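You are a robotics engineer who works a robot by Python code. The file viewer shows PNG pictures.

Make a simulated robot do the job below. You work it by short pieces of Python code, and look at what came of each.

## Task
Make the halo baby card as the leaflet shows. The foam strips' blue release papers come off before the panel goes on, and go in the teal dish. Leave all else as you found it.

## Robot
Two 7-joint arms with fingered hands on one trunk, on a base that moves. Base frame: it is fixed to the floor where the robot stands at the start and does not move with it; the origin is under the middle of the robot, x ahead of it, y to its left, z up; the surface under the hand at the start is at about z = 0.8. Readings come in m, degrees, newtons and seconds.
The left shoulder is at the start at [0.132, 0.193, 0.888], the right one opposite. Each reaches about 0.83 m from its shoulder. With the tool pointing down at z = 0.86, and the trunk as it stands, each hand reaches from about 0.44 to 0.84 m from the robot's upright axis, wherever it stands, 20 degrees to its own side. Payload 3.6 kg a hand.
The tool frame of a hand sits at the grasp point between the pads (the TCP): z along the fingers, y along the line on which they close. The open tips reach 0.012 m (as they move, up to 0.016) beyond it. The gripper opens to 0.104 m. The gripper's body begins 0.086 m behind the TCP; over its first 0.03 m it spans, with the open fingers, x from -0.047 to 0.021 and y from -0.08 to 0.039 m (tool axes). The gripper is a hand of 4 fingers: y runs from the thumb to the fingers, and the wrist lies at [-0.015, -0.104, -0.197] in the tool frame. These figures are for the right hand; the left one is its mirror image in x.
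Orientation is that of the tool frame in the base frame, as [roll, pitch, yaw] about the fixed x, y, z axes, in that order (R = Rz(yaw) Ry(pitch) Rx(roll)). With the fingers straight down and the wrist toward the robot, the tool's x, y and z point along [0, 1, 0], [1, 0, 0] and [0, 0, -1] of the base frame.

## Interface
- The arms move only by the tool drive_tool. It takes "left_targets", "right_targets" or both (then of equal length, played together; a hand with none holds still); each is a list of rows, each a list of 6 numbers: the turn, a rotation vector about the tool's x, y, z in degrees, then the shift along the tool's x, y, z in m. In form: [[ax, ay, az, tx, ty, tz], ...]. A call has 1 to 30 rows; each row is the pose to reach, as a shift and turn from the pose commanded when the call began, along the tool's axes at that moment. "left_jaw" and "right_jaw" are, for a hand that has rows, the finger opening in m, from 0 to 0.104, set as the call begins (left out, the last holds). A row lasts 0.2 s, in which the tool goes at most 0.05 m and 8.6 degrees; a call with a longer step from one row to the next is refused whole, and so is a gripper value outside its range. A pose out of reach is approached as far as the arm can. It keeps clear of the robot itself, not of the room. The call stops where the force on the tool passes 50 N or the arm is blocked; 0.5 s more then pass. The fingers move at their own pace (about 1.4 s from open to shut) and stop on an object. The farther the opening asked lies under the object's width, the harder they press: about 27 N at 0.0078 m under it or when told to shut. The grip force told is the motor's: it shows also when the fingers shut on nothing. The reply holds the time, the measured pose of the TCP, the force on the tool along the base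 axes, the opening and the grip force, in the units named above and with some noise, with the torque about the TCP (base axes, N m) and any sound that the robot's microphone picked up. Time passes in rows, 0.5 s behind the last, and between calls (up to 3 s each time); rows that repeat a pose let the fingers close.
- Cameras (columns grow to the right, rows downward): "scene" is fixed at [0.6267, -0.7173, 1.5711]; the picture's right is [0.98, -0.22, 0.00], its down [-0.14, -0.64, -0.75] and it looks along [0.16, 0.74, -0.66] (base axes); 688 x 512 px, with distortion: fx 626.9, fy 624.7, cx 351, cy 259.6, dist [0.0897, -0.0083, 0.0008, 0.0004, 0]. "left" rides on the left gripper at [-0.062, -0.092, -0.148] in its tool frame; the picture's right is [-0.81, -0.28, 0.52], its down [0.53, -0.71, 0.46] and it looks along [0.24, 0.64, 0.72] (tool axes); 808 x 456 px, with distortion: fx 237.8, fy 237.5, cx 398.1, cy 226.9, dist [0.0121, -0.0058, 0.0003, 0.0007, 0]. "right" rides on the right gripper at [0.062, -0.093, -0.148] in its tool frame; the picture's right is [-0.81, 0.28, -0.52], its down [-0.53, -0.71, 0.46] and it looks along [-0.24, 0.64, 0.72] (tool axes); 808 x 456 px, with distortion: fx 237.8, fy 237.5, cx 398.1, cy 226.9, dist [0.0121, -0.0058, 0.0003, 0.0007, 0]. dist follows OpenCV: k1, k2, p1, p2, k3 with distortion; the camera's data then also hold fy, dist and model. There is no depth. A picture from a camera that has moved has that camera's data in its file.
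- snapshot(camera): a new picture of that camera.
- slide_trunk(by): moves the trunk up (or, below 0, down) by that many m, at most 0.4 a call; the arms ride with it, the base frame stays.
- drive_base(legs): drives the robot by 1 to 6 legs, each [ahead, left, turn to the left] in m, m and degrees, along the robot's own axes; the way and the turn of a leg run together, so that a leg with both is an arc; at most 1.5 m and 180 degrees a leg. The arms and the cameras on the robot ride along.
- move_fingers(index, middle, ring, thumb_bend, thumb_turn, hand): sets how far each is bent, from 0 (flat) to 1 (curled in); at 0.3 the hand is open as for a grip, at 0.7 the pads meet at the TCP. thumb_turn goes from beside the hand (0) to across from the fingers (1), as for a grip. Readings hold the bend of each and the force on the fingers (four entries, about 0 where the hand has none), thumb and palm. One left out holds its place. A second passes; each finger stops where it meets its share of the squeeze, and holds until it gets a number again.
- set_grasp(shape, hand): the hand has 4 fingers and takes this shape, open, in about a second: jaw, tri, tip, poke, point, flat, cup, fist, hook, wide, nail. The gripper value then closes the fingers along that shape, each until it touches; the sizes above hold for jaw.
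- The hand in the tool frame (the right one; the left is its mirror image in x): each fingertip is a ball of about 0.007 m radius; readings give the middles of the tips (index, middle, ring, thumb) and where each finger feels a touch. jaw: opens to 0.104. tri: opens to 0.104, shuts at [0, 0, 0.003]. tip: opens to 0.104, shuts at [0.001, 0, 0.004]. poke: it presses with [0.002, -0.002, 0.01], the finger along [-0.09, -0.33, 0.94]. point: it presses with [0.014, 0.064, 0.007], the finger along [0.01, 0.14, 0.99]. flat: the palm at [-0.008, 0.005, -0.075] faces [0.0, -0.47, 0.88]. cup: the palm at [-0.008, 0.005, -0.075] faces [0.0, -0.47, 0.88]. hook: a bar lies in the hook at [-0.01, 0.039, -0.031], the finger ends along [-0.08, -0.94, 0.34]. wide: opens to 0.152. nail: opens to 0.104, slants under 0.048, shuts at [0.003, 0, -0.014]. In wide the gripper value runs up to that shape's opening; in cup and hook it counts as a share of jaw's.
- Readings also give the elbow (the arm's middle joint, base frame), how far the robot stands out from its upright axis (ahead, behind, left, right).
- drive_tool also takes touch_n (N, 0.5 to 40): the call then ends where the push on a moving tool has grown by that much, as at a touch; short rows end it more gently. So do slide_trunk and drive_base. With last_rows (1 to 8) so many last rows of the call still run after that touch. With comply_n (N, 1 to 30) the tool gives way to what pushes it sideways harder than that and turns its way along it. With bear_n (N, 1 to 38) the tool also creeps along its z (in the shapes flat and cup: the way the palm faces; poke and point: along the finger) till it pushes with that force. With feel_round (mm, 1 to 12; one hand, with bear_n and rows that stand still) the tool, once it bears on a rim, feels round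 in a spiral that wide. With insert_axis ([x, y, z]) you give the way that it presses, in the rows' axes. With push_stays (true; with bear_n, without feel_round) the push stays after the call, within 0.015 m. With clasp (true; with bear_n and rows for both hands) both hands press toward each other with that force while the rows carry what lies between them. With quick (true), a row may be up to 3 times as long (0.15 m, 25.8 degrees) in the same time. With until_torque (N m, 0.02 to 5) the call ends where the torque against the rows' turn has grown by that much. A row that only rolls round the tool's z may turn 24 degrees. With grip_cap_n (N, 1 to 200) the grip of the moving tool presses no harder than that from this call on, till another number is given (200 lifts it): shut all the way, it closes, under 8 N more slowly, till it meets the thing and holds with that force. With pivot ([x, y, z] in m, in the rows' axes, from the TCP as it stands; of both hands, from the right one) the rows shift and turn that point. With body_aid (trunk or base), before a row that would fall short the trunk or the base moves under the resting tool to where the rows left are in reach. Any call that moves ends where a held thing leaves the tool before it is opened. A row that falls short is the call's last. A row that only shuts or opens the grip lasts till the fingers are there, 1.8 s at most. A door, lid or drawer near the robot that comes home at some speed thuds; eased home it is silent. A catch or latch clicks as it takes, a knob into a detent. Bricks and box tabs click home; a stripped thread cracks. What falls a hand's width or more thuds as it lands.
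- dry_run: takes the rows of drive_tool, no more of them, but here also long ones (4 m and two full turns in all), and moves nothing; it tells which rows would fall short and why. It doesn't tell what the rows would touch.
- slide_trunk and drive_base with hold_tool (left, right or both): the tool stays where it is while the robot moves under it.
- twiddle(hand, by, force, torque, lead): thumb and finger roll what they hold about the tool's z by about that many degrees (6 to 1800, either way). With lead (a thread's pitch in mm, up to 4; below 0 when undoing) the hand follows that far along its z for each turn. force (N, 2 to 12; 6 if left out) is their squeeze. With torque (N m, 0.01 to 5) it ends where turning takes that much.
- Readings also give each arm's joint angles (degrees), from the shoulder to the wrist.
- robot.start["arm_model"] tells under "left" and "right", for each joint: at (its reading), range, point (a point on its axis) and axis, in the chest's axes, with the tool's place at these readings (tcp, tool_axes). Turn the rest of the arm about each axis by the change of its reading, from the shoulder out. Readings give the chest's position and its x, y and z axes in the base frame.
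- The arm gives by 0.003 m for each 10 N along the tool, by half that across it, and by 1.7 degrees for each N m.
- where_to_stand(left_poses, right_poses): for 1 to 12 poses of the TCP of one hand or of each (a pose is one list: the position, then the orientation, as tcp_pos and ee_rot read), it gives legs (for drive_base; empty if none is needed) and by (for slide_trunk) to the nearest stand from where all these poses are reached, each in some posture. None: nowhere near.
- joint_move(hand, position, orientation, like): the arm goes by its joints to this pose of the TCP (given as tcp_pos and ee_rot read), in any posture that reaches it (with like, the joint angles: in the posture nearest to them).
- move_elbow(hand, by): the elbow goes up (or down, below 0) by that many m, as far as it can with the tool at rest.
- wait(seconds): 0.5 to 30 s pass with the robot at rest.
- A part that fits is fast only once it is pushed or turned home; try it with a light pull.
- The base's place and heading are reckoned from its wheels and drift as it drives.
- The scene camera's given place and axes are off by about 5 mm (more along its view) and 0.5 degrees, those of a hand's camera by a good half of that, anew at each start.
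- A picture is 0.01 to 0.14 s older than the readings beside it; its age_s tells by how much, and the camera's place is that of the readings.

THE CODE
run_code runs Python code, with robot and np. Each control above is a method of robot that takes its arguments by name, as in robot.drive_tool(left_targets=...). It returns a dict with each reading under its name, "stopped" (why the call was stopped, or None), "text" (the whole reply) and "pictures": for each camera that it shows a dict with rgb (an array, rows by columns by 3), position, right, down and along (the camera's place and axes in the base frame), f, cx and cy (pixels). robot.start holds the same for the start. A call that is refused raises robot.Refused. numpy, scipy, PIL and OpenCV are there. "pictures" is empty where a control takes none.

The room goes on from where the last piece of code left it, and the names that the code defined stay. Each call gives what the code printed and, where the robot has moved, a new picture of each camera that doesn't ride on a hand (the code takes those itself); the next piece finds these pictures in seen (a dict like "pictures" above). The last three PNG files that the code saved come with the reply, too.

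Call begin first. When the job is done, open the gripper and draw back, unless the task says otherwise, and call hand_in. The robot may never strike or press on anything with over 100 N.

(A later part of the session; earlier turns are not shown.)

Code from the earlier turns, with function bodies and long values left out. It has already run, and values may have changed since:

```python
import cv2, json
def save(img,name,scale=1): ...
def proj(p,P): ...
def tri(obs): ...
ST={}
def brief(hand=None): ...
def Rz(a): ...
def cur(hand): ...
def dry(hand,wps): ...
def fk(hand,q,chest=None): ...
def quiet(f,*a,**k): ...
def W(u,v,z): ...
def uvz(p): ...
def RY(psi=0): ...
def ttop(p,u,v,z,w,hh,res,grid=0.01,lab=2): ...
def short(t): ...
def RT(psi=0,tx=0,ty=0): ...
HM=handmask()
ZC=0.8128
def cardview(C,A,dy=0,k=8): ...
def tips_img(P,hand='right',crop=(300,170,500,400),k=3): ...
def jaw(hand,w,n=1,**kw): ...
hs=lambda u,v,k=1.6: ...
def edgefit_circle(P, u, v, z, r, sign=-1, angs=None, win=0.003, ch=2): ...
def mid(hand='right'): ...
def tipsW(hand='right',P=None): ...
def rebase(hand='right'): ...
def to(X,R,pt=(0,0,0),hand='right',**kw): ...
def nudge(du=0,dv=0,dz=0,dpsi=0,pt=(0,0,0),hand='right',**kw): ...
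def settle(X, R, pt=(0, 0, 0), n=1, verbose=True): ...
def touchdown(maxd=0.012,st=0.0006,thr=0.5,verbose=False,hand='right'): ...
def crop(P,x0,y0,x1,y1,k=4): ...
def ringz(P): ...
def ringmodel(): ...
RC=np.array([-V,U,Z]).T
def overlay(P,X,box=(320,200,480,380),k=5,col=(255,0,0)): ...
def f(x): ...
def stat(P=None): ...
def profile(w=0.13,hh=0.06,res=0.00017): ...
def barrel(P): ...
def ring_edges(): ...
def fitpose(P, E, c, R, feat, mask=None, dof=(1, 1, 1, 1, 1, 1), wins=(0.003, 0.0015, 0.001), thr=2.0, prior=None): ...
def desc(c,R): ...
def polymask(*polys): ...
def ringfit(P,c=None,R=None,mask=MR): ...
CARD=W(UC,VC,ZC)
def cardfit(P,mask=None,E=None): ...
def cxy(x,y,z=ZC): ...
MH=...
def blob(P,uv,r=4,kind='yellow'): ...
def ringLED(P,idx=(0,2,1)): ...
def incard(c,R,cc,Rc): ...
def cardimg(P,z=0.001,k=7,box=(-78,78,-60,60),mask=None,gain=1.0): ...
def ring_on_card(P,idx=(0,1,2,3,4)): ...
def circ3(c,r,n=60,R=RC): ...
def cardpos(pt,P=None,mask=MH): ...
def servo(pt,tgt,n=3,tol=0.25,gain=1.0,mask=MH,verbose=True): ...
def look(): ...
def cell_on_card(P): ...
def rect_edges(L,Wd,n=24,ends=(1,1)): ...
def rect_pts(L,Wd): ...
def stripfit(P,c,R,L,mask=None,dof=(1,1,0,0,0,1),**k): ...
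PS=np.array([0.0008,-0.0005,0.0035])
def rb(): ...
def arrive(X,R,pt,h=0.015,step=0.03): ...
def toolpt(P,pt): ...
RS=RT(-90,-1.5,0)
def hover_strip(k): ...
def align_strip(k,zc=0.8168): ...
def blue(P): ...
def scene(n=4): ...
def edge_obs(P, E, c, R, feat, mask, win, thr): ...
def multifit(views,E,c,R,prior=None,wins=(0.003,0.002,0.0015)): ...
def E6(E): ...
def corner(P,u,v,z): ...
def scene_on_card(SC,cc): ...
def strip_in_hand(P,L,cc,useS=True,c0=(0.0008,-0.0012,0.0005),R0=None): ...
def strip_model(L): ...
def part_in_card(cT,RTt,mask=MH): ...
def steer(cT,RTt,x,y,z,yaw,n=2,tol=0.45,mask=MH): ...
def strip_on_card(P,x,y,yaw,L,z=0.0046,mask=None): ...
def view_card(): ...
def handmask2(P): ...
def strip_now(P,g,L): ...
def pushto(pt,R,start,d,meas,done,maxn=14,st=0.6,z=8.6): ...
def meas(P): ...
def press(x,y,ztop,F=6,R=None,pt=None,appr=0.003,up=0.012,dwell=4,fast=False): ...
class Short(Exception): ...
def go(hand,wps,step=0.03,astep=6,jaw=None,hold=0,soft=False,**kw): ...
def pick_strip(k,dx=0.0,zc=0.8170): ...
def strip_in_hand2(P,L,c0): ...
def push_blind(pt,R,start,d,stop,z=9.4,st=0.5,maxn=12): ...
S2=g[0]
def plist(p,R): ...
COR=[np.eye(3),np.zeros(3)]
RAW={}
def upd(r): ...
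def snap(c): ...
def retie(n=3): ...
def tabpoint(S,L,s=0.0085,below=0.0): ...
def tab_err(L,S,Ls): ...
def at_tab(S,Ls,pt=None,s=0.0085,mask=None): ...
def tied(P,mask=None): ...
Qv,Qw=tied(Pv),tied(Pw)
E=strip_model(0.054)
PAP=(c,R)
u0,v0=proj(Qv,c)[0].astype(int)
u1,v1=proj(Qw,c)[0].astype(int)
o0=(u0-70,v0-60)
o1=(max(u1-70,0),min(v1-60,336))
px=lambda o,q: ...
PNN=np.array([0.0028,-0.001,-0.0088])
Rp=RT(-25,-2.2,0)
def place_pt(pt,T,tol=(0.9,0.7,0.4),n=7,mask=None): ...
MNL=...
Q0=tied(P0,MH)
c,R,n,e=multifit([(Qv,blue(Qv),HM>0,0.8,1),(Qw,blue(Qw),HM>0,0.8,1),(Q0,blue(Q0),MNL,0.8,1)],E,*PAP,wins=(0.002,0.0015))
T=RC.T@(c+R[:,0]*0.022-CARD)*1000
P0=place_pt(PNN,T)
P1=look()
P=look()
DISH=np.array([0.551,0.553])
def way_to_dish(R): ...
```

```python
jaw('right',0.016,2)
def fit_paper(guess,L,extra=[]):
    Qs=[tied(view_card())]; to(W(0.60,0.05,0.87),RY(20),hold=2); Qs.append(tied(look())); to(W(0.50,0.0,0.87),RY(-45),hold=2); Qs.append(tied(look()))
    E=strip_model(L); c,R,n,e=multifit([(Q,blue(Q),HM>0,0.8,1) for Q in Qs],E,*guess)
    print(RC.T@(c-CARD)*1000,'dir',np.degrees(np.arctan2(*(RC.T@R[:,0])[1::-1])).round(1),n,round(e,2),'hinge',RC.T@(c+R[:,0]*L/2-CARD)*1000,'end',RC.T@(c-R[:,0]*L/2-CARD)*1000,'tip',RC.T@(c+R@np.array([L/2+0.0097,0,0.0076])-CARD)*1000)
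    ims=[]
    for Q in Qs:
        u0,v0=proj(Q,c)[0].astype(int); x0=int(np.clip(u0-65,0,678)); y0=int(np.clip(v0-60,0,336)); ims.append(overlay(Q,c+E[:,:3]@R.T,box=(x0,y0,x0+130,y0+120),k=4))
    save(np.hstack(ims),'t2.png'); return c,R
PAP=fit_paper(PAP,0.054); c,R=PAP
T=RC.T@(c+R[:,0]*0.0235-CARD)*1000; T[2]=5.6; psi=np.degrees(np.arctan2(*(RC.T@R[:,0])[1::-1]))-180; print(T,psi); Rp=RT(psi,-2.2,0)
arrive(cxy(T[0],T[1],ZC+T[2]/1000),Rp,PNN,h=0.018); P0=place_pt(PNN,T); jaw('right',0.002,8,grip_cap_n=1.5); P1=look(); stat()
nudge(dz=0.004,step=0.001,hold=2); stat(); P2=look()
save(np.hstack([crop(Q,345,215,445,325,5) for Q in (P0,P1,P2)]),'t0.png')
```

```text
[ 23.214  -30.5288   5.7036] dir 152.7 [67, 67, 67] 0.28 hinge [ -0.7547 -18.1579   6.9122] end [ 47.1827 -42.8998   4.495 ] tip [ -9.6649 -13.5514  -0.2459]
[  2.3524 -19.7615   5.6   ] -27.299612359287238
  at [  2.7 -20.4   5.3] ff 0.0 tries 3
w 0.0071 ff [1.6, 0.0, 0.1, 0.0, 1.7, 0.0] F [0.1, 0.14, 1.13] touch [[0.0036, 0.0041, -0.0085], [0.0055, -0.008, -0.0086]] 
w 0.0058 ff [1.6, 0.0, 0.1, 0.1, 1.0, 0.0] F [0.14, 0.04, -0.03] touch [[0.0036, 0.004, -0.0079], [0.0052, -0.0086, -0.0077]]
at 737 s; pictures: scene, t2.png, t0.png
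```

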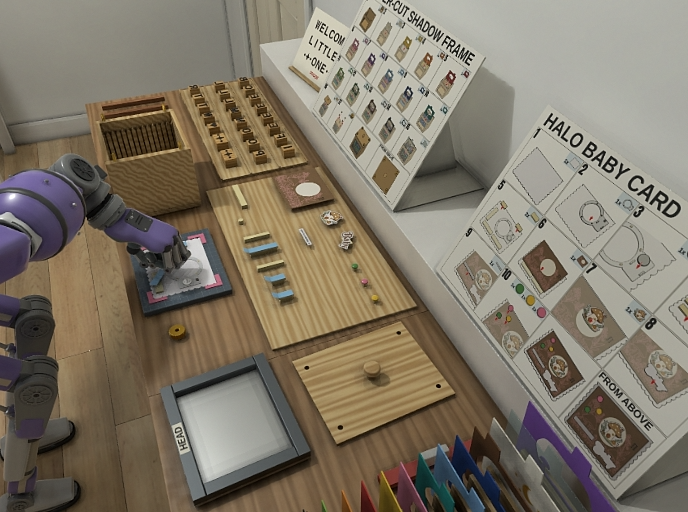

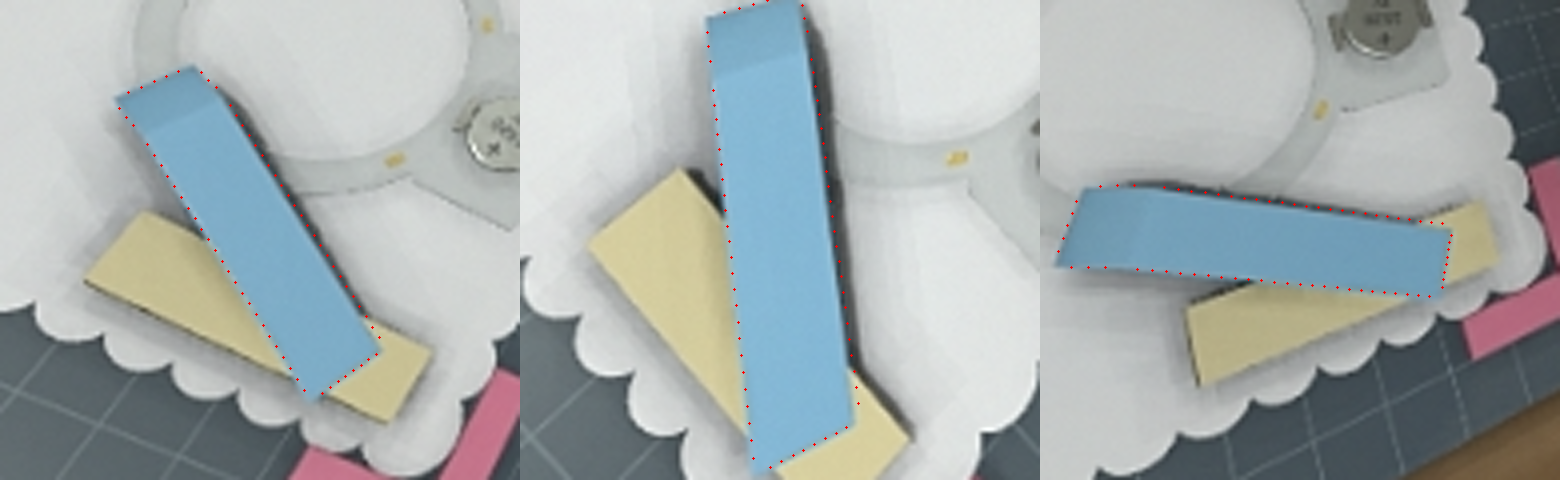

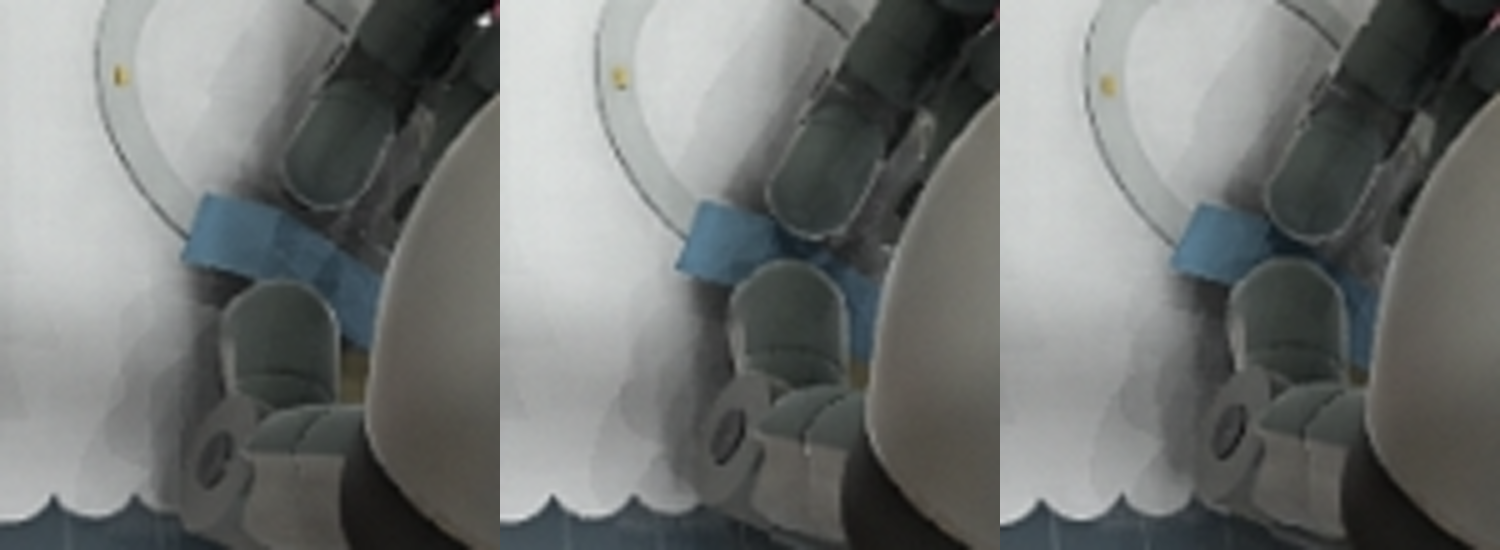

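```python
Ps=[]
for d in (0.004,0.008,0.015):
    r=nudge(dz=d,step=0.002,hold=2); stat(); Ps.append(look())
    if r['stopped']: break
upd(robot.wait(seconds=2)); stat()
save(np.hstack([crop(Q,345,215,445,325,5) for Q in Ps]),'t0.png')
```

```text
w 0.0054 ff [2.8, 0.0, 0.0, 0.0, 1.7, 0.0] F [-0.11, 0.16, 0.22] touch [[0.0031, 0.0039, -0.0081], [0.0055, -0.0081, -0.0074]] 
w 0.0054 ff [2.8, 0.0, 0.0, 0.0, 1.7, 0.0] F [0.11, -0.05, 0.04] touch [[0.0038, 0.0045, -0.0078], [0.0069, -0.0073, -0.0072]] 
w 0.0054 ff [2.9, 0.0, 0.0, 0.0, 1.8, 0.1] F [-0.04, 0.08, 0.05] touch [[0.0027, 0.0048, -0.008], [0.0062, -0.0076, -0.0083]] 
w 0.0054 ff [2.9, 0.0, 0.1, 0.1, 1.8, 0.1] F [0.21, -0.01, 0.01] touch [[0.0027, 0.0047, -0.0081], [0.0059, -0.0076, -0.008]]
at 744 s; pictures: scene, t0.png
```

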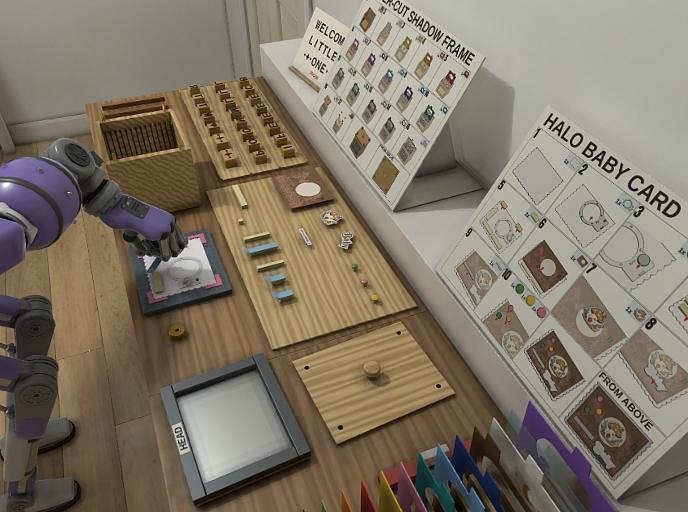

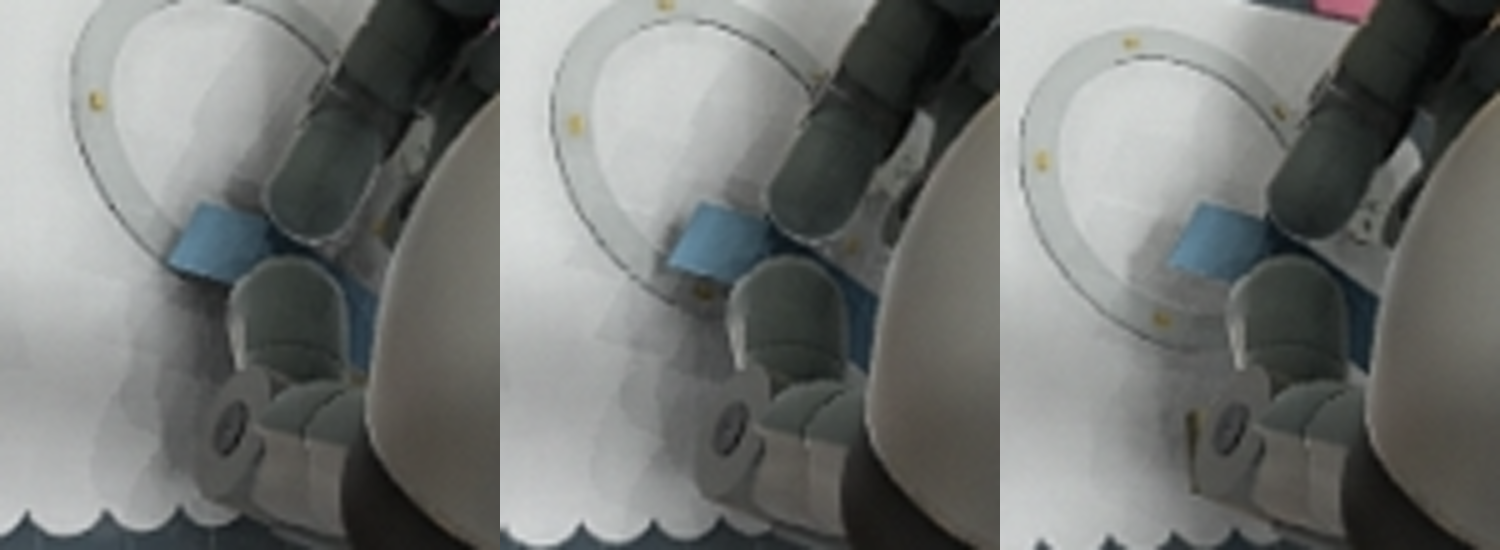

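```python
def carry_to_dish(dv=0.018,du=0.0):
    R=cur('right')[1]; wp=way_to_dish(None); wp[-1]=(W(DISH[0]+du,DISH[1]+dv,0.96),RY(0))
    r=quiet(go,'right',wp,step=0.018,astep=4,hold=1); stat()
    if r['stopped']: raise Short('lost on the way')
carry_to_dish(); rb(); r=to(W(DISH[0],DISH[1]+0.018,0.87),RY(0),PNN,step=0.012,touch_n=4); brief('right'); P=look(); save(P['rgb'],'t0.png',1.5)
```

```text
w 0.0054 ff [3.3, 0.0, 0.1, 0.1, 1.9, 0.0] F [0.21, -0.01, 0.01] touch [[0.0024, 0.0047, -0.0074], [0.0056, -0.0084, -0.0079]] 
right pos [0.4411 0.6557 0.8612] rot [-179.8    -0.1   100.36] F [-0.1, 0.5, -0.1] w 0.0054 gf 1.9 ff [3.3, 0.1, 0.0, 0.1, 1.9, 0.0] q [119.1, -11.1, -94.7, 85.8, -129.5, 90.7, -81.7] elb [0.4007, 0.3427, 1.0818]
t 756.9 stopped None
at 757 s; pictures: scene, t0.png
```

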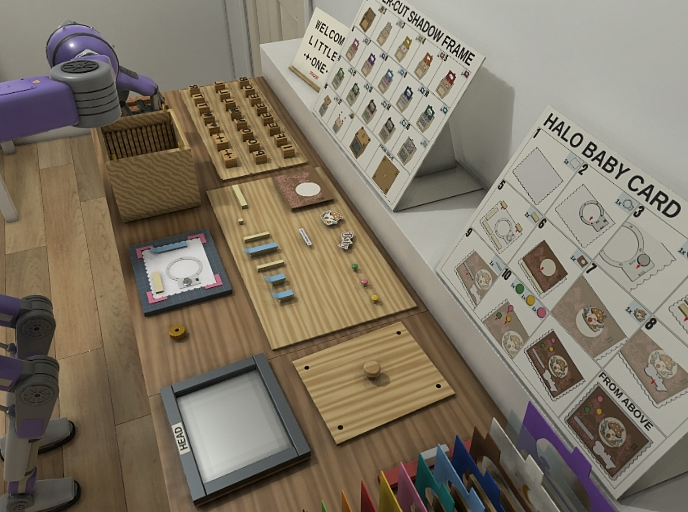

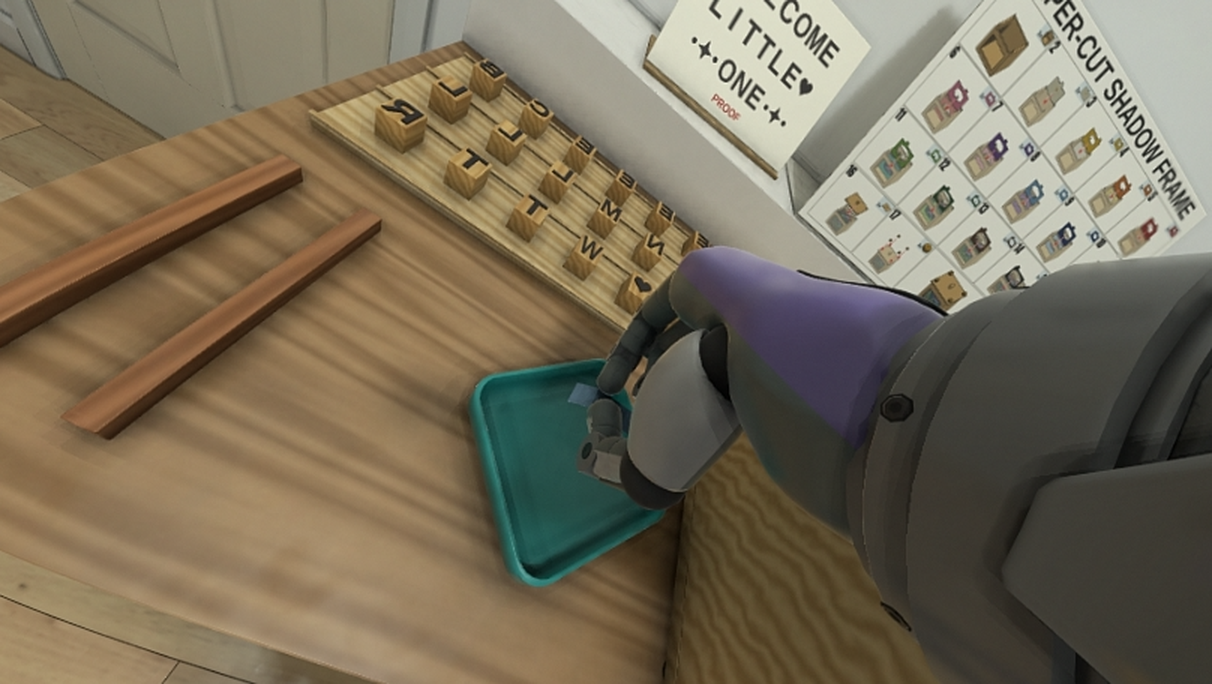

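```python
r=upd(robot.move_elbow(hand='right',by=0.1)); brief('right'); rb()
def forearm_clear():
    cp=(np.array(RAW['chest position']),np.array(RAW['chest axes']).T); p,R,pts=fk('right',ST['right_joint angles'],cp); e,w=pts[3],pts[5]; out=[]
    for t in np.linspace(0,1,11):
        X=uvz(COR[0]@(e+(w-e)*t)+COR[1]); lo=np.array([0.448,0.277,0.8]); hi=np.array([0.606,0.456,0.951]); out.append(np.linalg.norm(X-np.clip(X,lo,hi)))
    return round(min(out),3)
print('axis to box',forearm_clear())
r=to(W(DISH[0],DISH[1]+0.018,0.825),RY(0),PNN,step=0.01,touch_n=3); print(r['stopped'],'axis to box',forearm_clear()); stat()
jaw('right',0.02,4); nudge(dz=0.03,step=0.01); to(W(0.58,0.54,0.93),RY(0)); P=look(); save(ttop(P,0.551,0.553,0.805,0.2,0.18,0.00025),'t0.png')
```

```text
right pos [0.4407 0.6553 0.8609] rot [-179.8    -0.2   100.36] F [0.3, 0.7, 0.0] w 0.0054 gf 0.8 ff [2.5, 0.0, 0.0, 0.1, 1.8, 0.0] q [139.4, -16.8, -115.3, 85.7, -108.3, 70.0, -70.1] elb [0.3769, 0.3646, 1.1858]
t 758.2 stopped None
axis to box 0.137
None axis to box 0.095
w 0.0054 ff [2.7, 0.0, 0.0, 0.0, 1.9, 0.0] F [0.21, -0.01, 0.01] touch [[0.0017, 0.0045, -0.0081], [0.0063, -0.0076, -0.0077]]
at 765 s; pictures: scene, t0.png
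```

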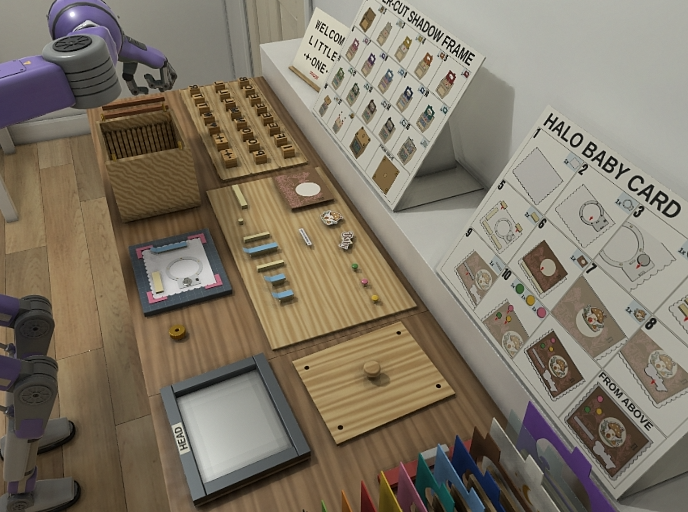

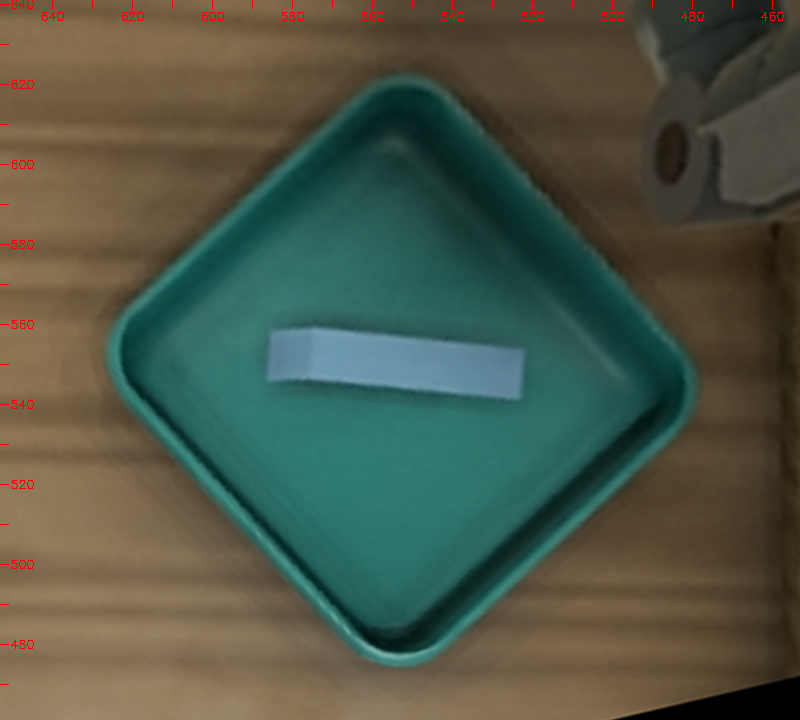

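```python
def back_from_dish():
    quiet(go,'right',[(W(0.60,0.54,1.0),RY(0)),(W(0.60,0.15,1.0),RY(0)),(W(0.56,0.05,0.90),RY(0))],step=0.04); rb()
back_from_dish(); upd(robot.set_grasp(shape='tip',hand='right')); jaw('right',0.018,3); print(ST['right_fingertips'])
def at_tab(S,Ls,pt=None,s=0.010,below=0.0015,mask=None):
    pt=PS if pt is None else pt; T=tabpoint(S,Ls,s,below)
    for i in range(9):
        L,P=cardpos(pt,mask=MH if mask is None else mask); e=tab_err(L,S,Ls); f=max(ST['right_finger forces'])
        if abs(e[0]-s*1000)<1.1 and abs(e[1]+below*1000)<0.4 and abs(e[2])<0.9: break
        d=T-L; d=d*(1.0 if np.linalg.norm(d)>3 else 0.5)/1000; nudge(du=d[1],dv=-d[0],dz=d[2],step=0.004,hold=2)
    print('  at',L.round(1),'tab',np.round(e,1),f,'tries',i); return P
T=tabpoint(S2,0.054,0.010,0.0015); print(T)
to(W(0.52,0.10,0.88),RT(-45,0,0),PS); to(cxy(T[0],T[1],0.87),RS,PS); print(forearm_clear(),ST['right_joint angles']); rb(); to(cxy(T[0],T[1],0.836),RS,PS,step=0.006,touch_n=4); rb()
P0=at_tab(S2,0.054); print(forearm_clear())
save(crop(P0,310,190,460,340,5),'t0.png')
```

```text
[[0.0008, 0.016, 0.0039], [-0.0092, -0.0037, -0.0466], [-0.0252, -0.0072, -0.0547], [0.0002, -0.0169, 0.0025]]
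[-55.3062 -36.1423   9.5746]
0.118 [133.5, 42.4, -110.0, 124.7, -96.1, 113.3, -9.0]
  at [-55.  -36.1   9.9] tab [10.2 -1.2  0.3] 0.1 tries 2
0.072
at 780 s; pictures: scene, t0.png
```

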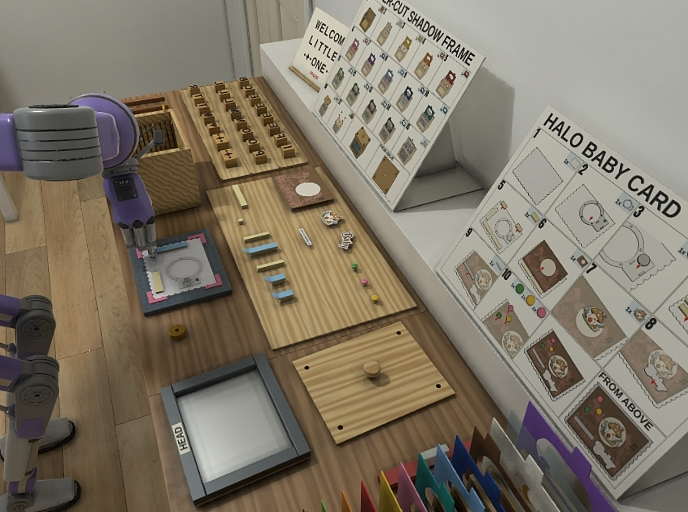

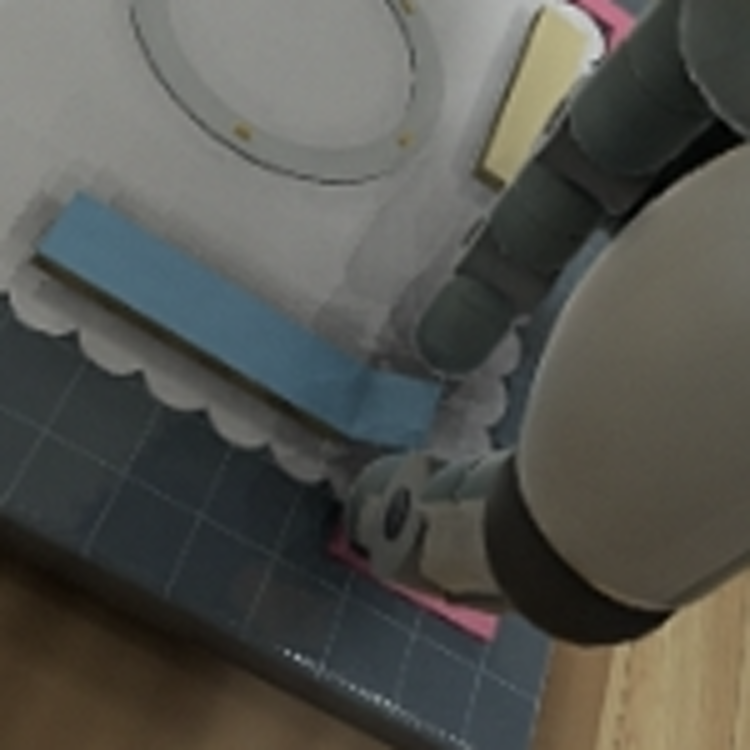

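```python
import inspect
P=look(); save(crop(P,250,130,560,400,4),'a.png')
```

```text
at 780 s; pictures: a.png
```

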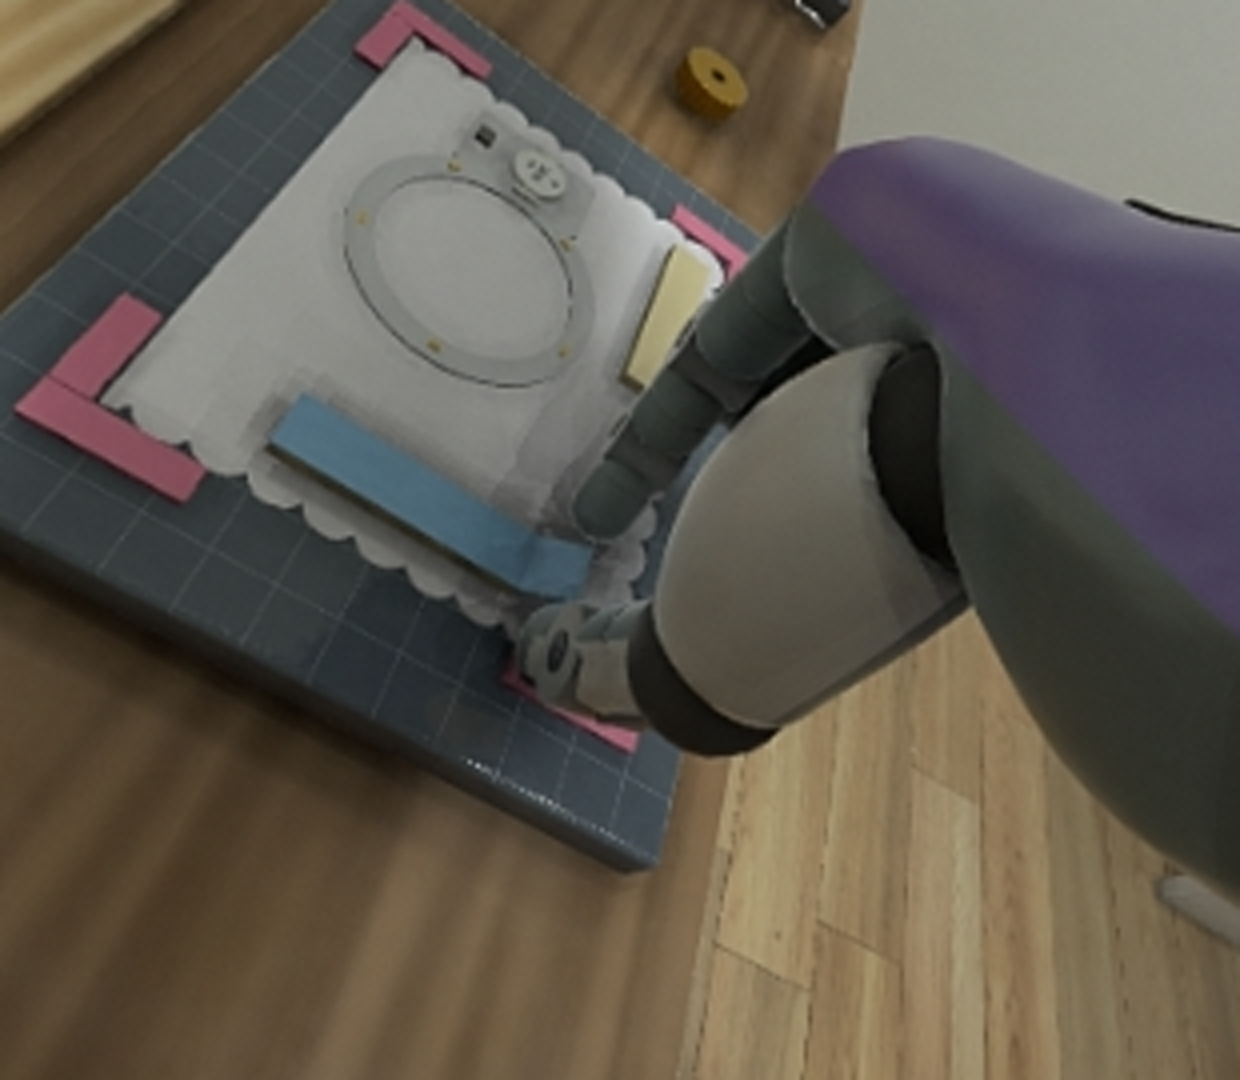

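```python
L,P=cardpos(PS); print(L.round(1),np.round(tab_err(L,S2,0.054),1))
ims=[crop(P,360,235,430,305,7)]
r=jaw('right',0.003,8,grip_cap_n=3); stat(); P=look(); ims.append(crop(P,360,235,430,305,7))
L,P=cardpos(PS); print(L.round(1),np.round(tab_err(L,S2,0.054),1)); print(ST['right_fingertips'])
save(np.hstack(ims),'a.png')
```

```text
[-55.  -36.1   9.9] [10.2 -1.2  0.3]
!! stopped: stopped in row 4 (right hand): the held thing left the tool; the commanded pose is now the measured one err 0.0024 0.1
w 0.005 ff [0.1, 0.1, 0.0, 0.0, 0.0, 0.0] F [0.07, -0.11, -0.08] touch None 
[-55.4 -36.8   9.9] [10.7 -1.6 -0.1]
[[0.0016, 0.0051, 0.0036], [-0.0081, -0.0044, -0.0491], [-0.0258, -0.0063, -0.0578], [0.0005, -0.0092, 0.0015]]
at 782 s; pictures: scene, a.png
```

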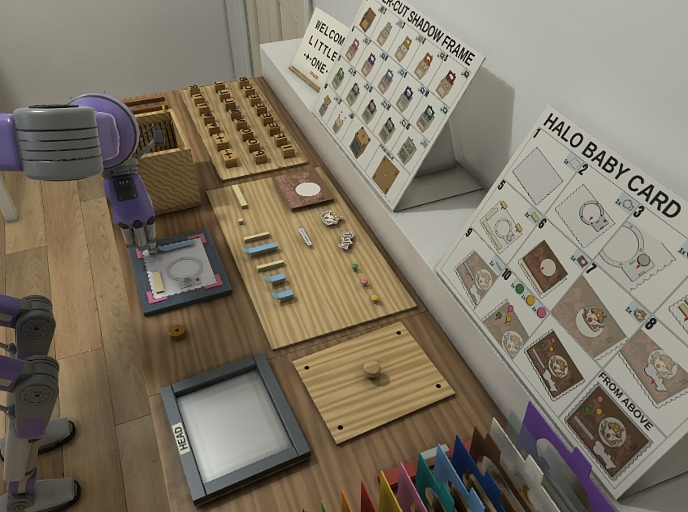

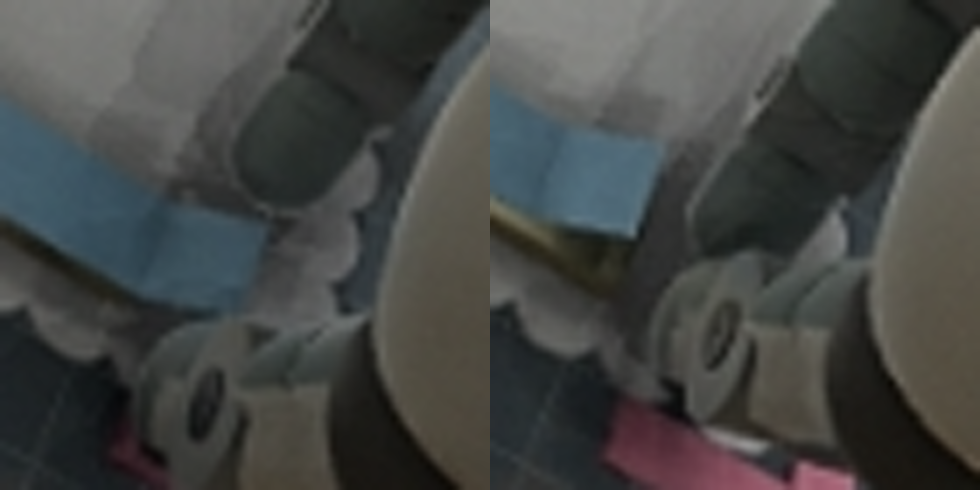

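```python
P=look(); a=crop(P,300,170,460,320,5)
jaw('right',0.016,3); nudge(dz=0.03,step=0.008); P=look(); b=crop(P,300,170,460,320,5)
save(np.hstack([a,b]),'a.png')
```

```text
at 784 s; pictures: scene, a.png
```

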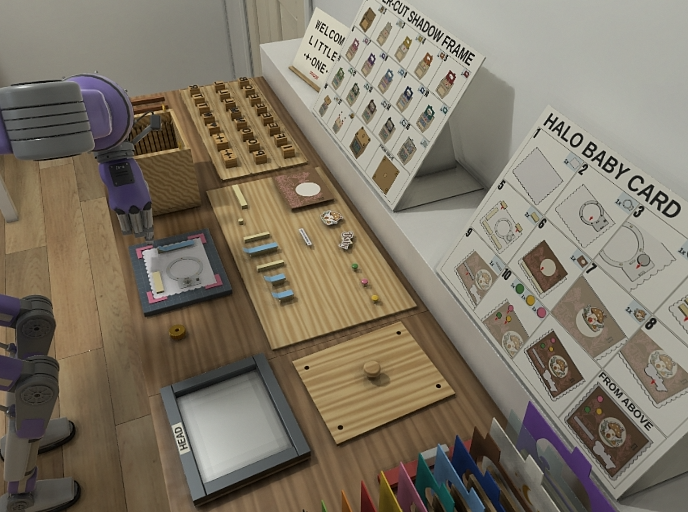

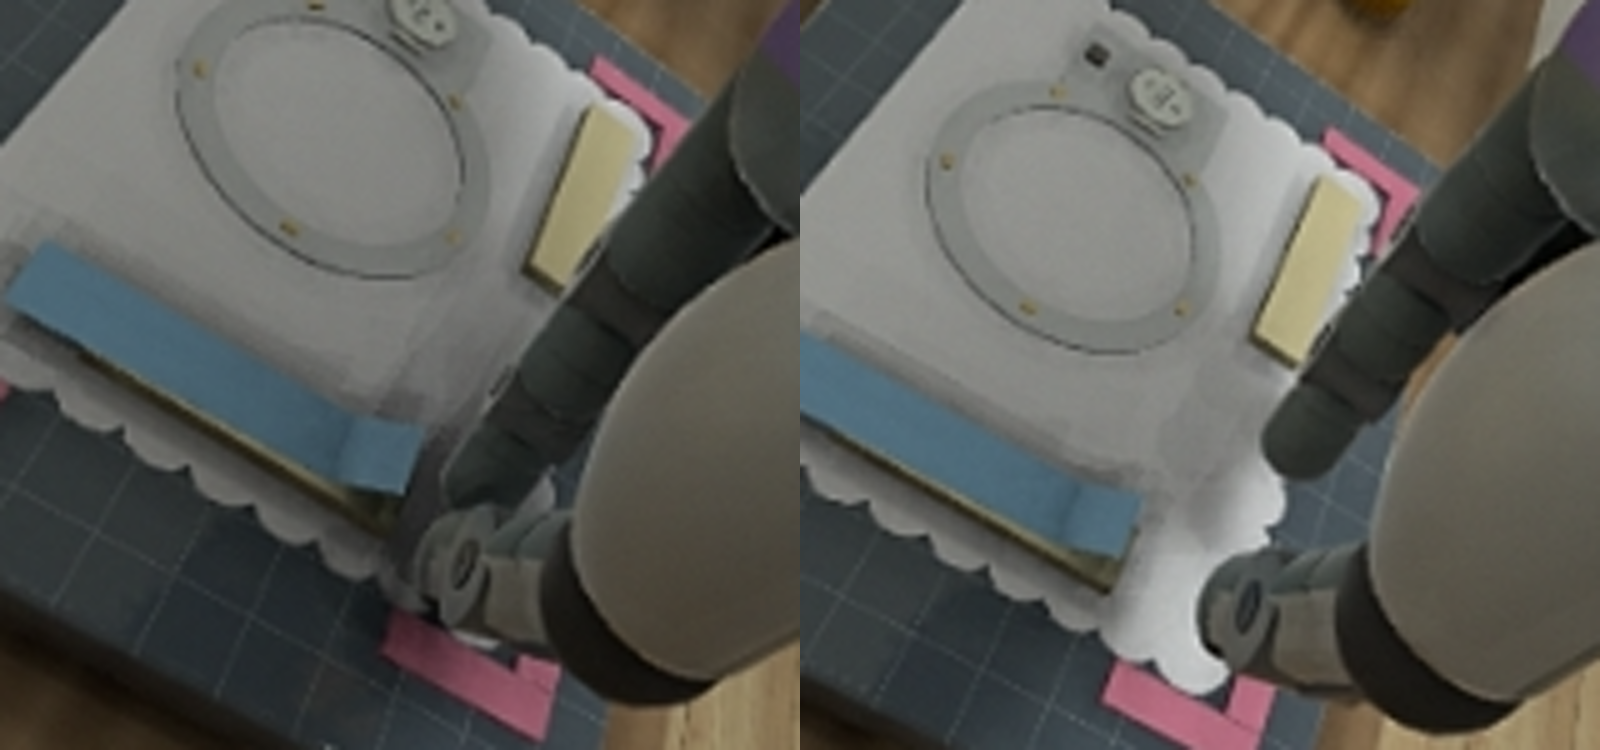

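```python
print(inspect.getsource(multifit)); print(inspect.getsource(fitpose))
nudge(dz=0.01,du=0.03,step=0.015)
upd(robot.set_grasp(shape='nail',hand='right')); jaw('right',0.024,4)
P=rb(); m=handmask2(P); cc,Rc,n,e=cardfit(P,m); print(n,e)
E=strip_model(0.054)
c,R,n,e=fitpose(P,rect_edges(0.054,0.013,ends=(0,)),cc+Rc@np.array([-0.054,0.012,0.0047]),Rc@Rz(-90),blue(P),m,dof=(1,1,0,0,0,1),wins=(0.004,0.002,0.001),thr=0.8)
print(incard(c,R,cc,Rc),n,e, forearm_clear())
save(np.hstack([overlay(P,c+E[:,:3]@R.T,box=(310,190,450,330),k=6),cv2.resize(cardimg(P,z=0.0047,k=7,box=(-78,0,-60,60),mask=m),(546,840))]),'a.png')
```

```text
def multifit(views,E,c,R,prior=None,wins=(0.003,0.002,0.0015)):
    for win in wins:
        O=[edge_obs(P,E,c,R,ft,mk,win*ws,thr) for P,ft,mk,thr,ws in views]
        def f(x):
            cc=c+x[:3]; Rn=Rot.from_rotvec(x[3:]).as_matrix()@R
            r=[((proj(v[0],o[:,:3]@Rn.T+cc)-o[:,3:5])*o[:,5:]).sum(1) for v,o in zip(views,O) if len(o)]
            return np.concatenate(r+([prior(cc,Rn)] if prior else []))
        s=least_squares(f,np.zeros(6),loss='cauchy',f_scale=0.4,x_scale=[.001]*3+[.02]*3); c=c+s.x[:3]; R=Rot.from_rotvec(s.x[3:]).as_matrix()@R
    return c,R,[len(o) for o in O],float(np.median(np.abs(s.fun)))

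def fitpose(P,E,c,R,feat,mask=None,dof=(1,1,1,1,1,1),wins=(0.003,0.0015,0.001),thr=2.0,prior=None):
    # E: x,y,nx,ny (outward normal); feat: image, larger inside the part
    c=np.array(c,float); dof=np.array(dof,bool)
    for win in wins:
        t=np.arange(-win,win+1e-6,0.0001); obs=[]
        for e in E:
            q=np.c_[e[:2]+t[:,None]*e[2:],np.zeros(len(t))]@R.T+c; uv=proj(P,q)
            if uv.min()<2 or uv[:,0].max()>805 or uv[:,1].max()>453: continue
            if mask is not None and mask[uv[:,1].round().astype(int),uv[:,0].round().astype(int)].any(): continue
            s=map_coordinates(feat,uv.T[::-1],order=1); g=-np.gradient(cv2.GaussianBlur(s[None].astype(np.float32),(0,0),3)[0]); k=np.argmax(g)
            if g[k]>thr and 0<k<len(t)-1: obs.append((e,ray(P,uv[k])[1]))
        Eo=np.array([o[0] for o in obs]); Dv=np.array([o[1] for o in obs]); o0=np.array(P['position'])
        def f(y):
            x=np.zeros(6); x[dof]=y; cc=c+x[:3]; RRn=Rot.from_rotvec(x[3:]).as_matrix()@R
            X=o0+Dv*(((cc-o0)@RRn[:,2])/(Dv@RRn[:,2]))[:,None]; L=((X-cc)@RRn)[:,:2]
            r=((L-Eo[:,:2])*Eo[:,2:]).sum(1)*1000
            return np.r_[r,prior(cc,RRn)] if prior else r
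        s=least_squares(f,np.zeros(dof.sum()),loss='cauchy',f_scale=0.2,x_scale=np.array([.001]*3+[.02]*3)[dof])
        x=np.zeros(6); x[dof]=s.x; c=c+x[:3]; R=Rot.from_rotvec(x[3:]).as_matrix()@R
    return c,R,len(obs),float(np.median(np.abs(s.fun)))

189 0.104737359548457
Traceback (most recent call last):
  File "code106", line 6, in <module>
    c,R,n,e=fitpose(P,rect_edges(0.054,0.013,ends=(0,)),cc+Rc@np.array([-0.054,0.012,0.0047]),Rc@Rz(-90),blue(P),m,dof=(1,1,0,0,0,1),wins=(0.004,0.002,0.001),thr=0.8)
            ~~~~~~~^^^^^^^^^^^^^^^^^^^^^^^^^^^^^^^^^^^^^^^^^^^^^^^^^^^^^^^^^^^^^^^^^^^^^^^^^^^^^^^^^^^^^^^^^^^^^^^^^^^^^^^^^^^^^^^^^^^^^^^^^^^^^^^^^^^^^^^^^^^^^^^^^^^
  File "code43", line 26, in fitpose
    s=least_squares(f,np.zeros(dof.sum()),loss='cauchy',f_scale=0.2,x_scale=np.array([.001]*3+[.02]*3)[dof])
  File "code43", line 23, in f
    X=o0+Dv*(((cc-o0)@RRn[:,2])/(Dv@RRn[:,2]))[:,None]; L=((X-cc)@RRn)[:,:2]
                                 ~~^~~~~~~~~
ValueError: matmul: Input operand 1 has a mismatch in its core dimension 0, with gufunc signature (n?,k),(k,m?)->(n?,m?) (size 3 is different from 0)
at 788 s; pictures: scene
```

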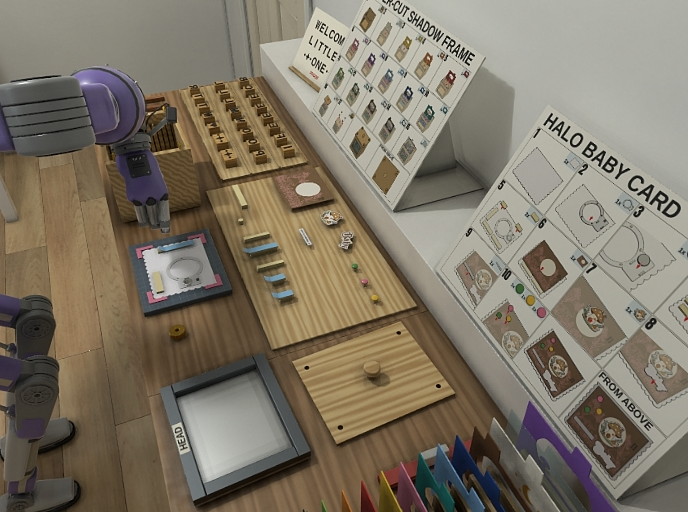

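```python
im=P['rgb'].copy(); im[m]=(im[m]*0.6+np.array([100,0,0])).astype(np.uint8)
save(np.hstack([cv2.resize(im[180:360,300:480],None,fx=4.66,fy=4.6667,interpolation=cv2.INTER_CUBIC)[:840],cardimg(P,z=0.0047,k=7,box=(-78,0,-60,60),mask=m)[:840]]),'a.png')
```

```text
Python died in this piece (out of memory, or a crash in a library). The names are as they were before it; the robot is as its last call left it.
at 788 s; pictures: none, as the robot has not moved
```

```python
P=look(); m=handmask2(P)
im=P['rgb'].copy(); mb=m>0; im[mb]=(im[mb]*0.6+np.array([100,0,0])).astype(np.uint8)
a=cv2.resize(im[180:360,300:480],(840,840),interpolation=cv2.INTER_CUBIC); b=cv2.resize(cardimg(P,z=0.0047,k=7,box=(-78,0,-60,60),mask=m),(546,840))
save(np.hstack([a,b]),'a.png')
```

```text
at 788 s; pictures: a.png
```

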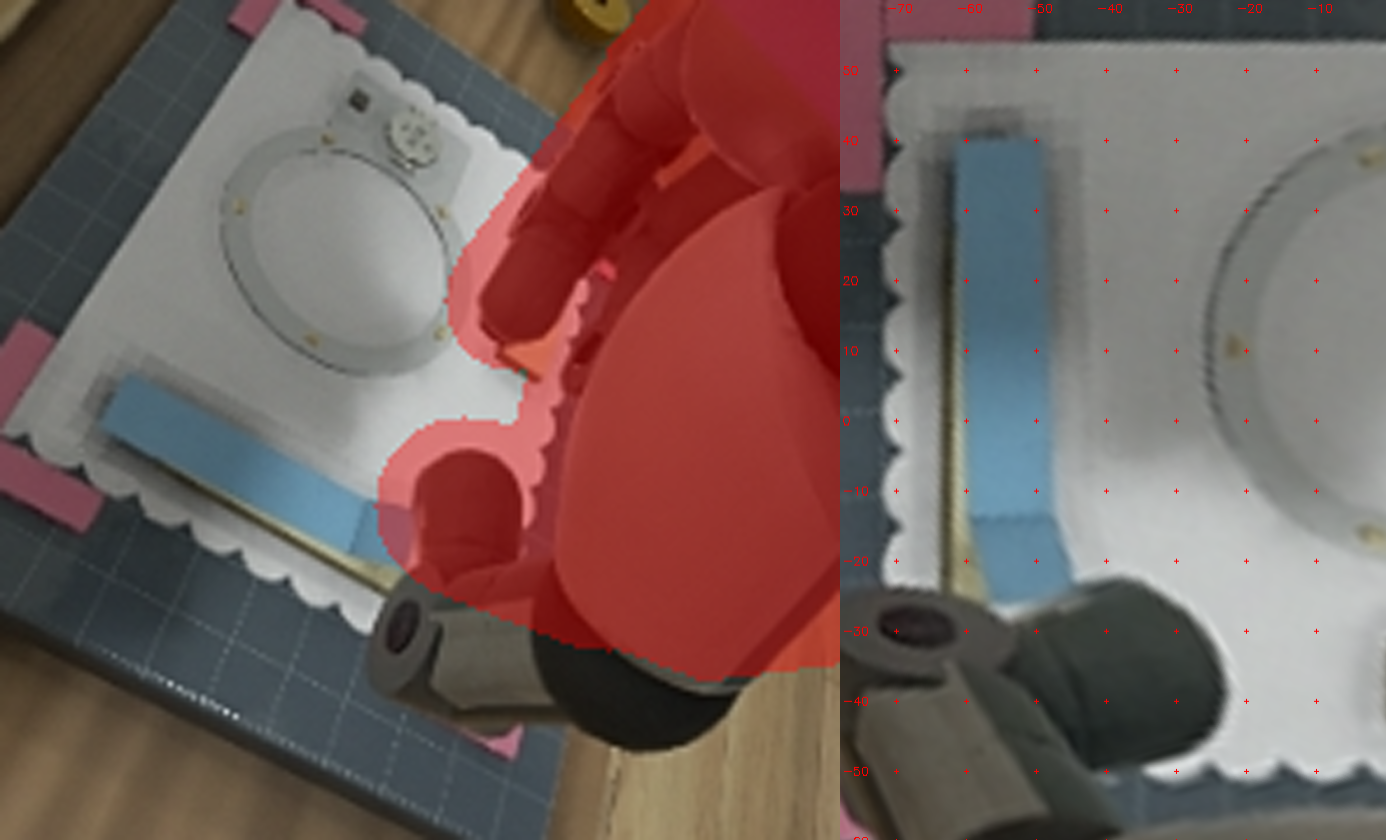

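```python
c,R,n,e=fitpose(P,rect_edges(0.054,0.013,ends=(0,1)),cc+Rc@np.array([-0.0542,0.013,0.0047]),Rc@Rz(-88),blue(P),m,dof=(1,1,0,0,0,1),wins=(0.003,0.002,0.001),thr=0.8)
PP=incard(c,R,cc,Rc); print(PP,n,e)
R90=RT(90,-2.2,0)
for Rr in (R90,RT(-90,-2.2,0)):
    wp=[(cxy(-30,20,0.87),RT(0,0,0)),(cxy(-55,33,0.85)-Rr@PNN,Rr),(cxy(-55,33,ZC+0.003)-Rr@PNN,Rr)]
    print(short(dry('right',wp)))
brief('right')
```

```text
[-54.5537  13.3921   4.7      0.       0.     -87.3956] 56 0.16370152649947556
right hand would fall short: row 2, 3 (row 2: joint 7 at its end (1 is at the shoulder); short by 0.024 m and 50.0 degrees; another posture of the arm reaches the last pose; with body_aid the robot looks for a place from which the rows are in reach)
every row is in reach
right pos [0.4807 0.235  0.8673] rot [178.4    0.    10.36] F [-0.4, 0.3, 0.4] w 0.0234 gf 0.1 ff [0.0, 0.0, 0.0, 0.0, 0.1, 0.1] q [141.8, 36.9, -121.3, 118.5, -93.8, 103.5, -12.9] elb [0.3989, 0.0823, 1.1764]
t 788.5 stopped None
at 788 s; pictures: scene
```

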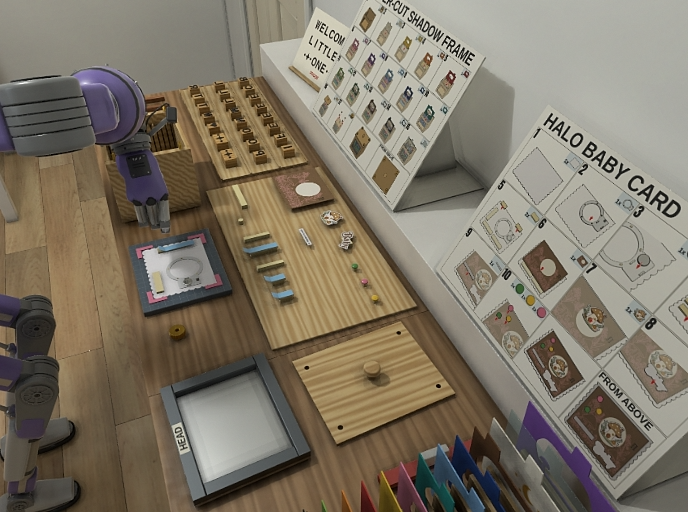

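```python
RN9=RT(-87.5,-2.2,0); T=(-55.45,33.2,3.3)
jaw('right',0.020,2)
r=to(cxy(T[0],T[1],ZC+0.022),RN9,PNN,step=0.01,touch_n=4); print(r['stopped'],forearm_clear()); P=rb()
r=to(cxy(T[0],T[1],ZC+0.010),RN9,PNN,step=0.005,touch_n=3); print(r['stopped'],forearm_clear())
P=place_pt(PNN,(T[0],T[1],9),n=2,mask=handmask2(look()))
save(crop(P,280,150,480,350,5),'a.png'); stat()
Q=snap('scene'); save(crop(Q,60,60,260,300,4),'b.png')
```

```text
None 0.071
None 0.058
  at [-54.5  33.2   8.5] ff 0.1 tries 1
w 0.0196 ff [0.0, 0.1, 0.0, 0.0, 0.1, 0.1] F [-0.13, 0.16, -0.3] touch None
at 794 s; pictures: scene, a.png, b.png
```

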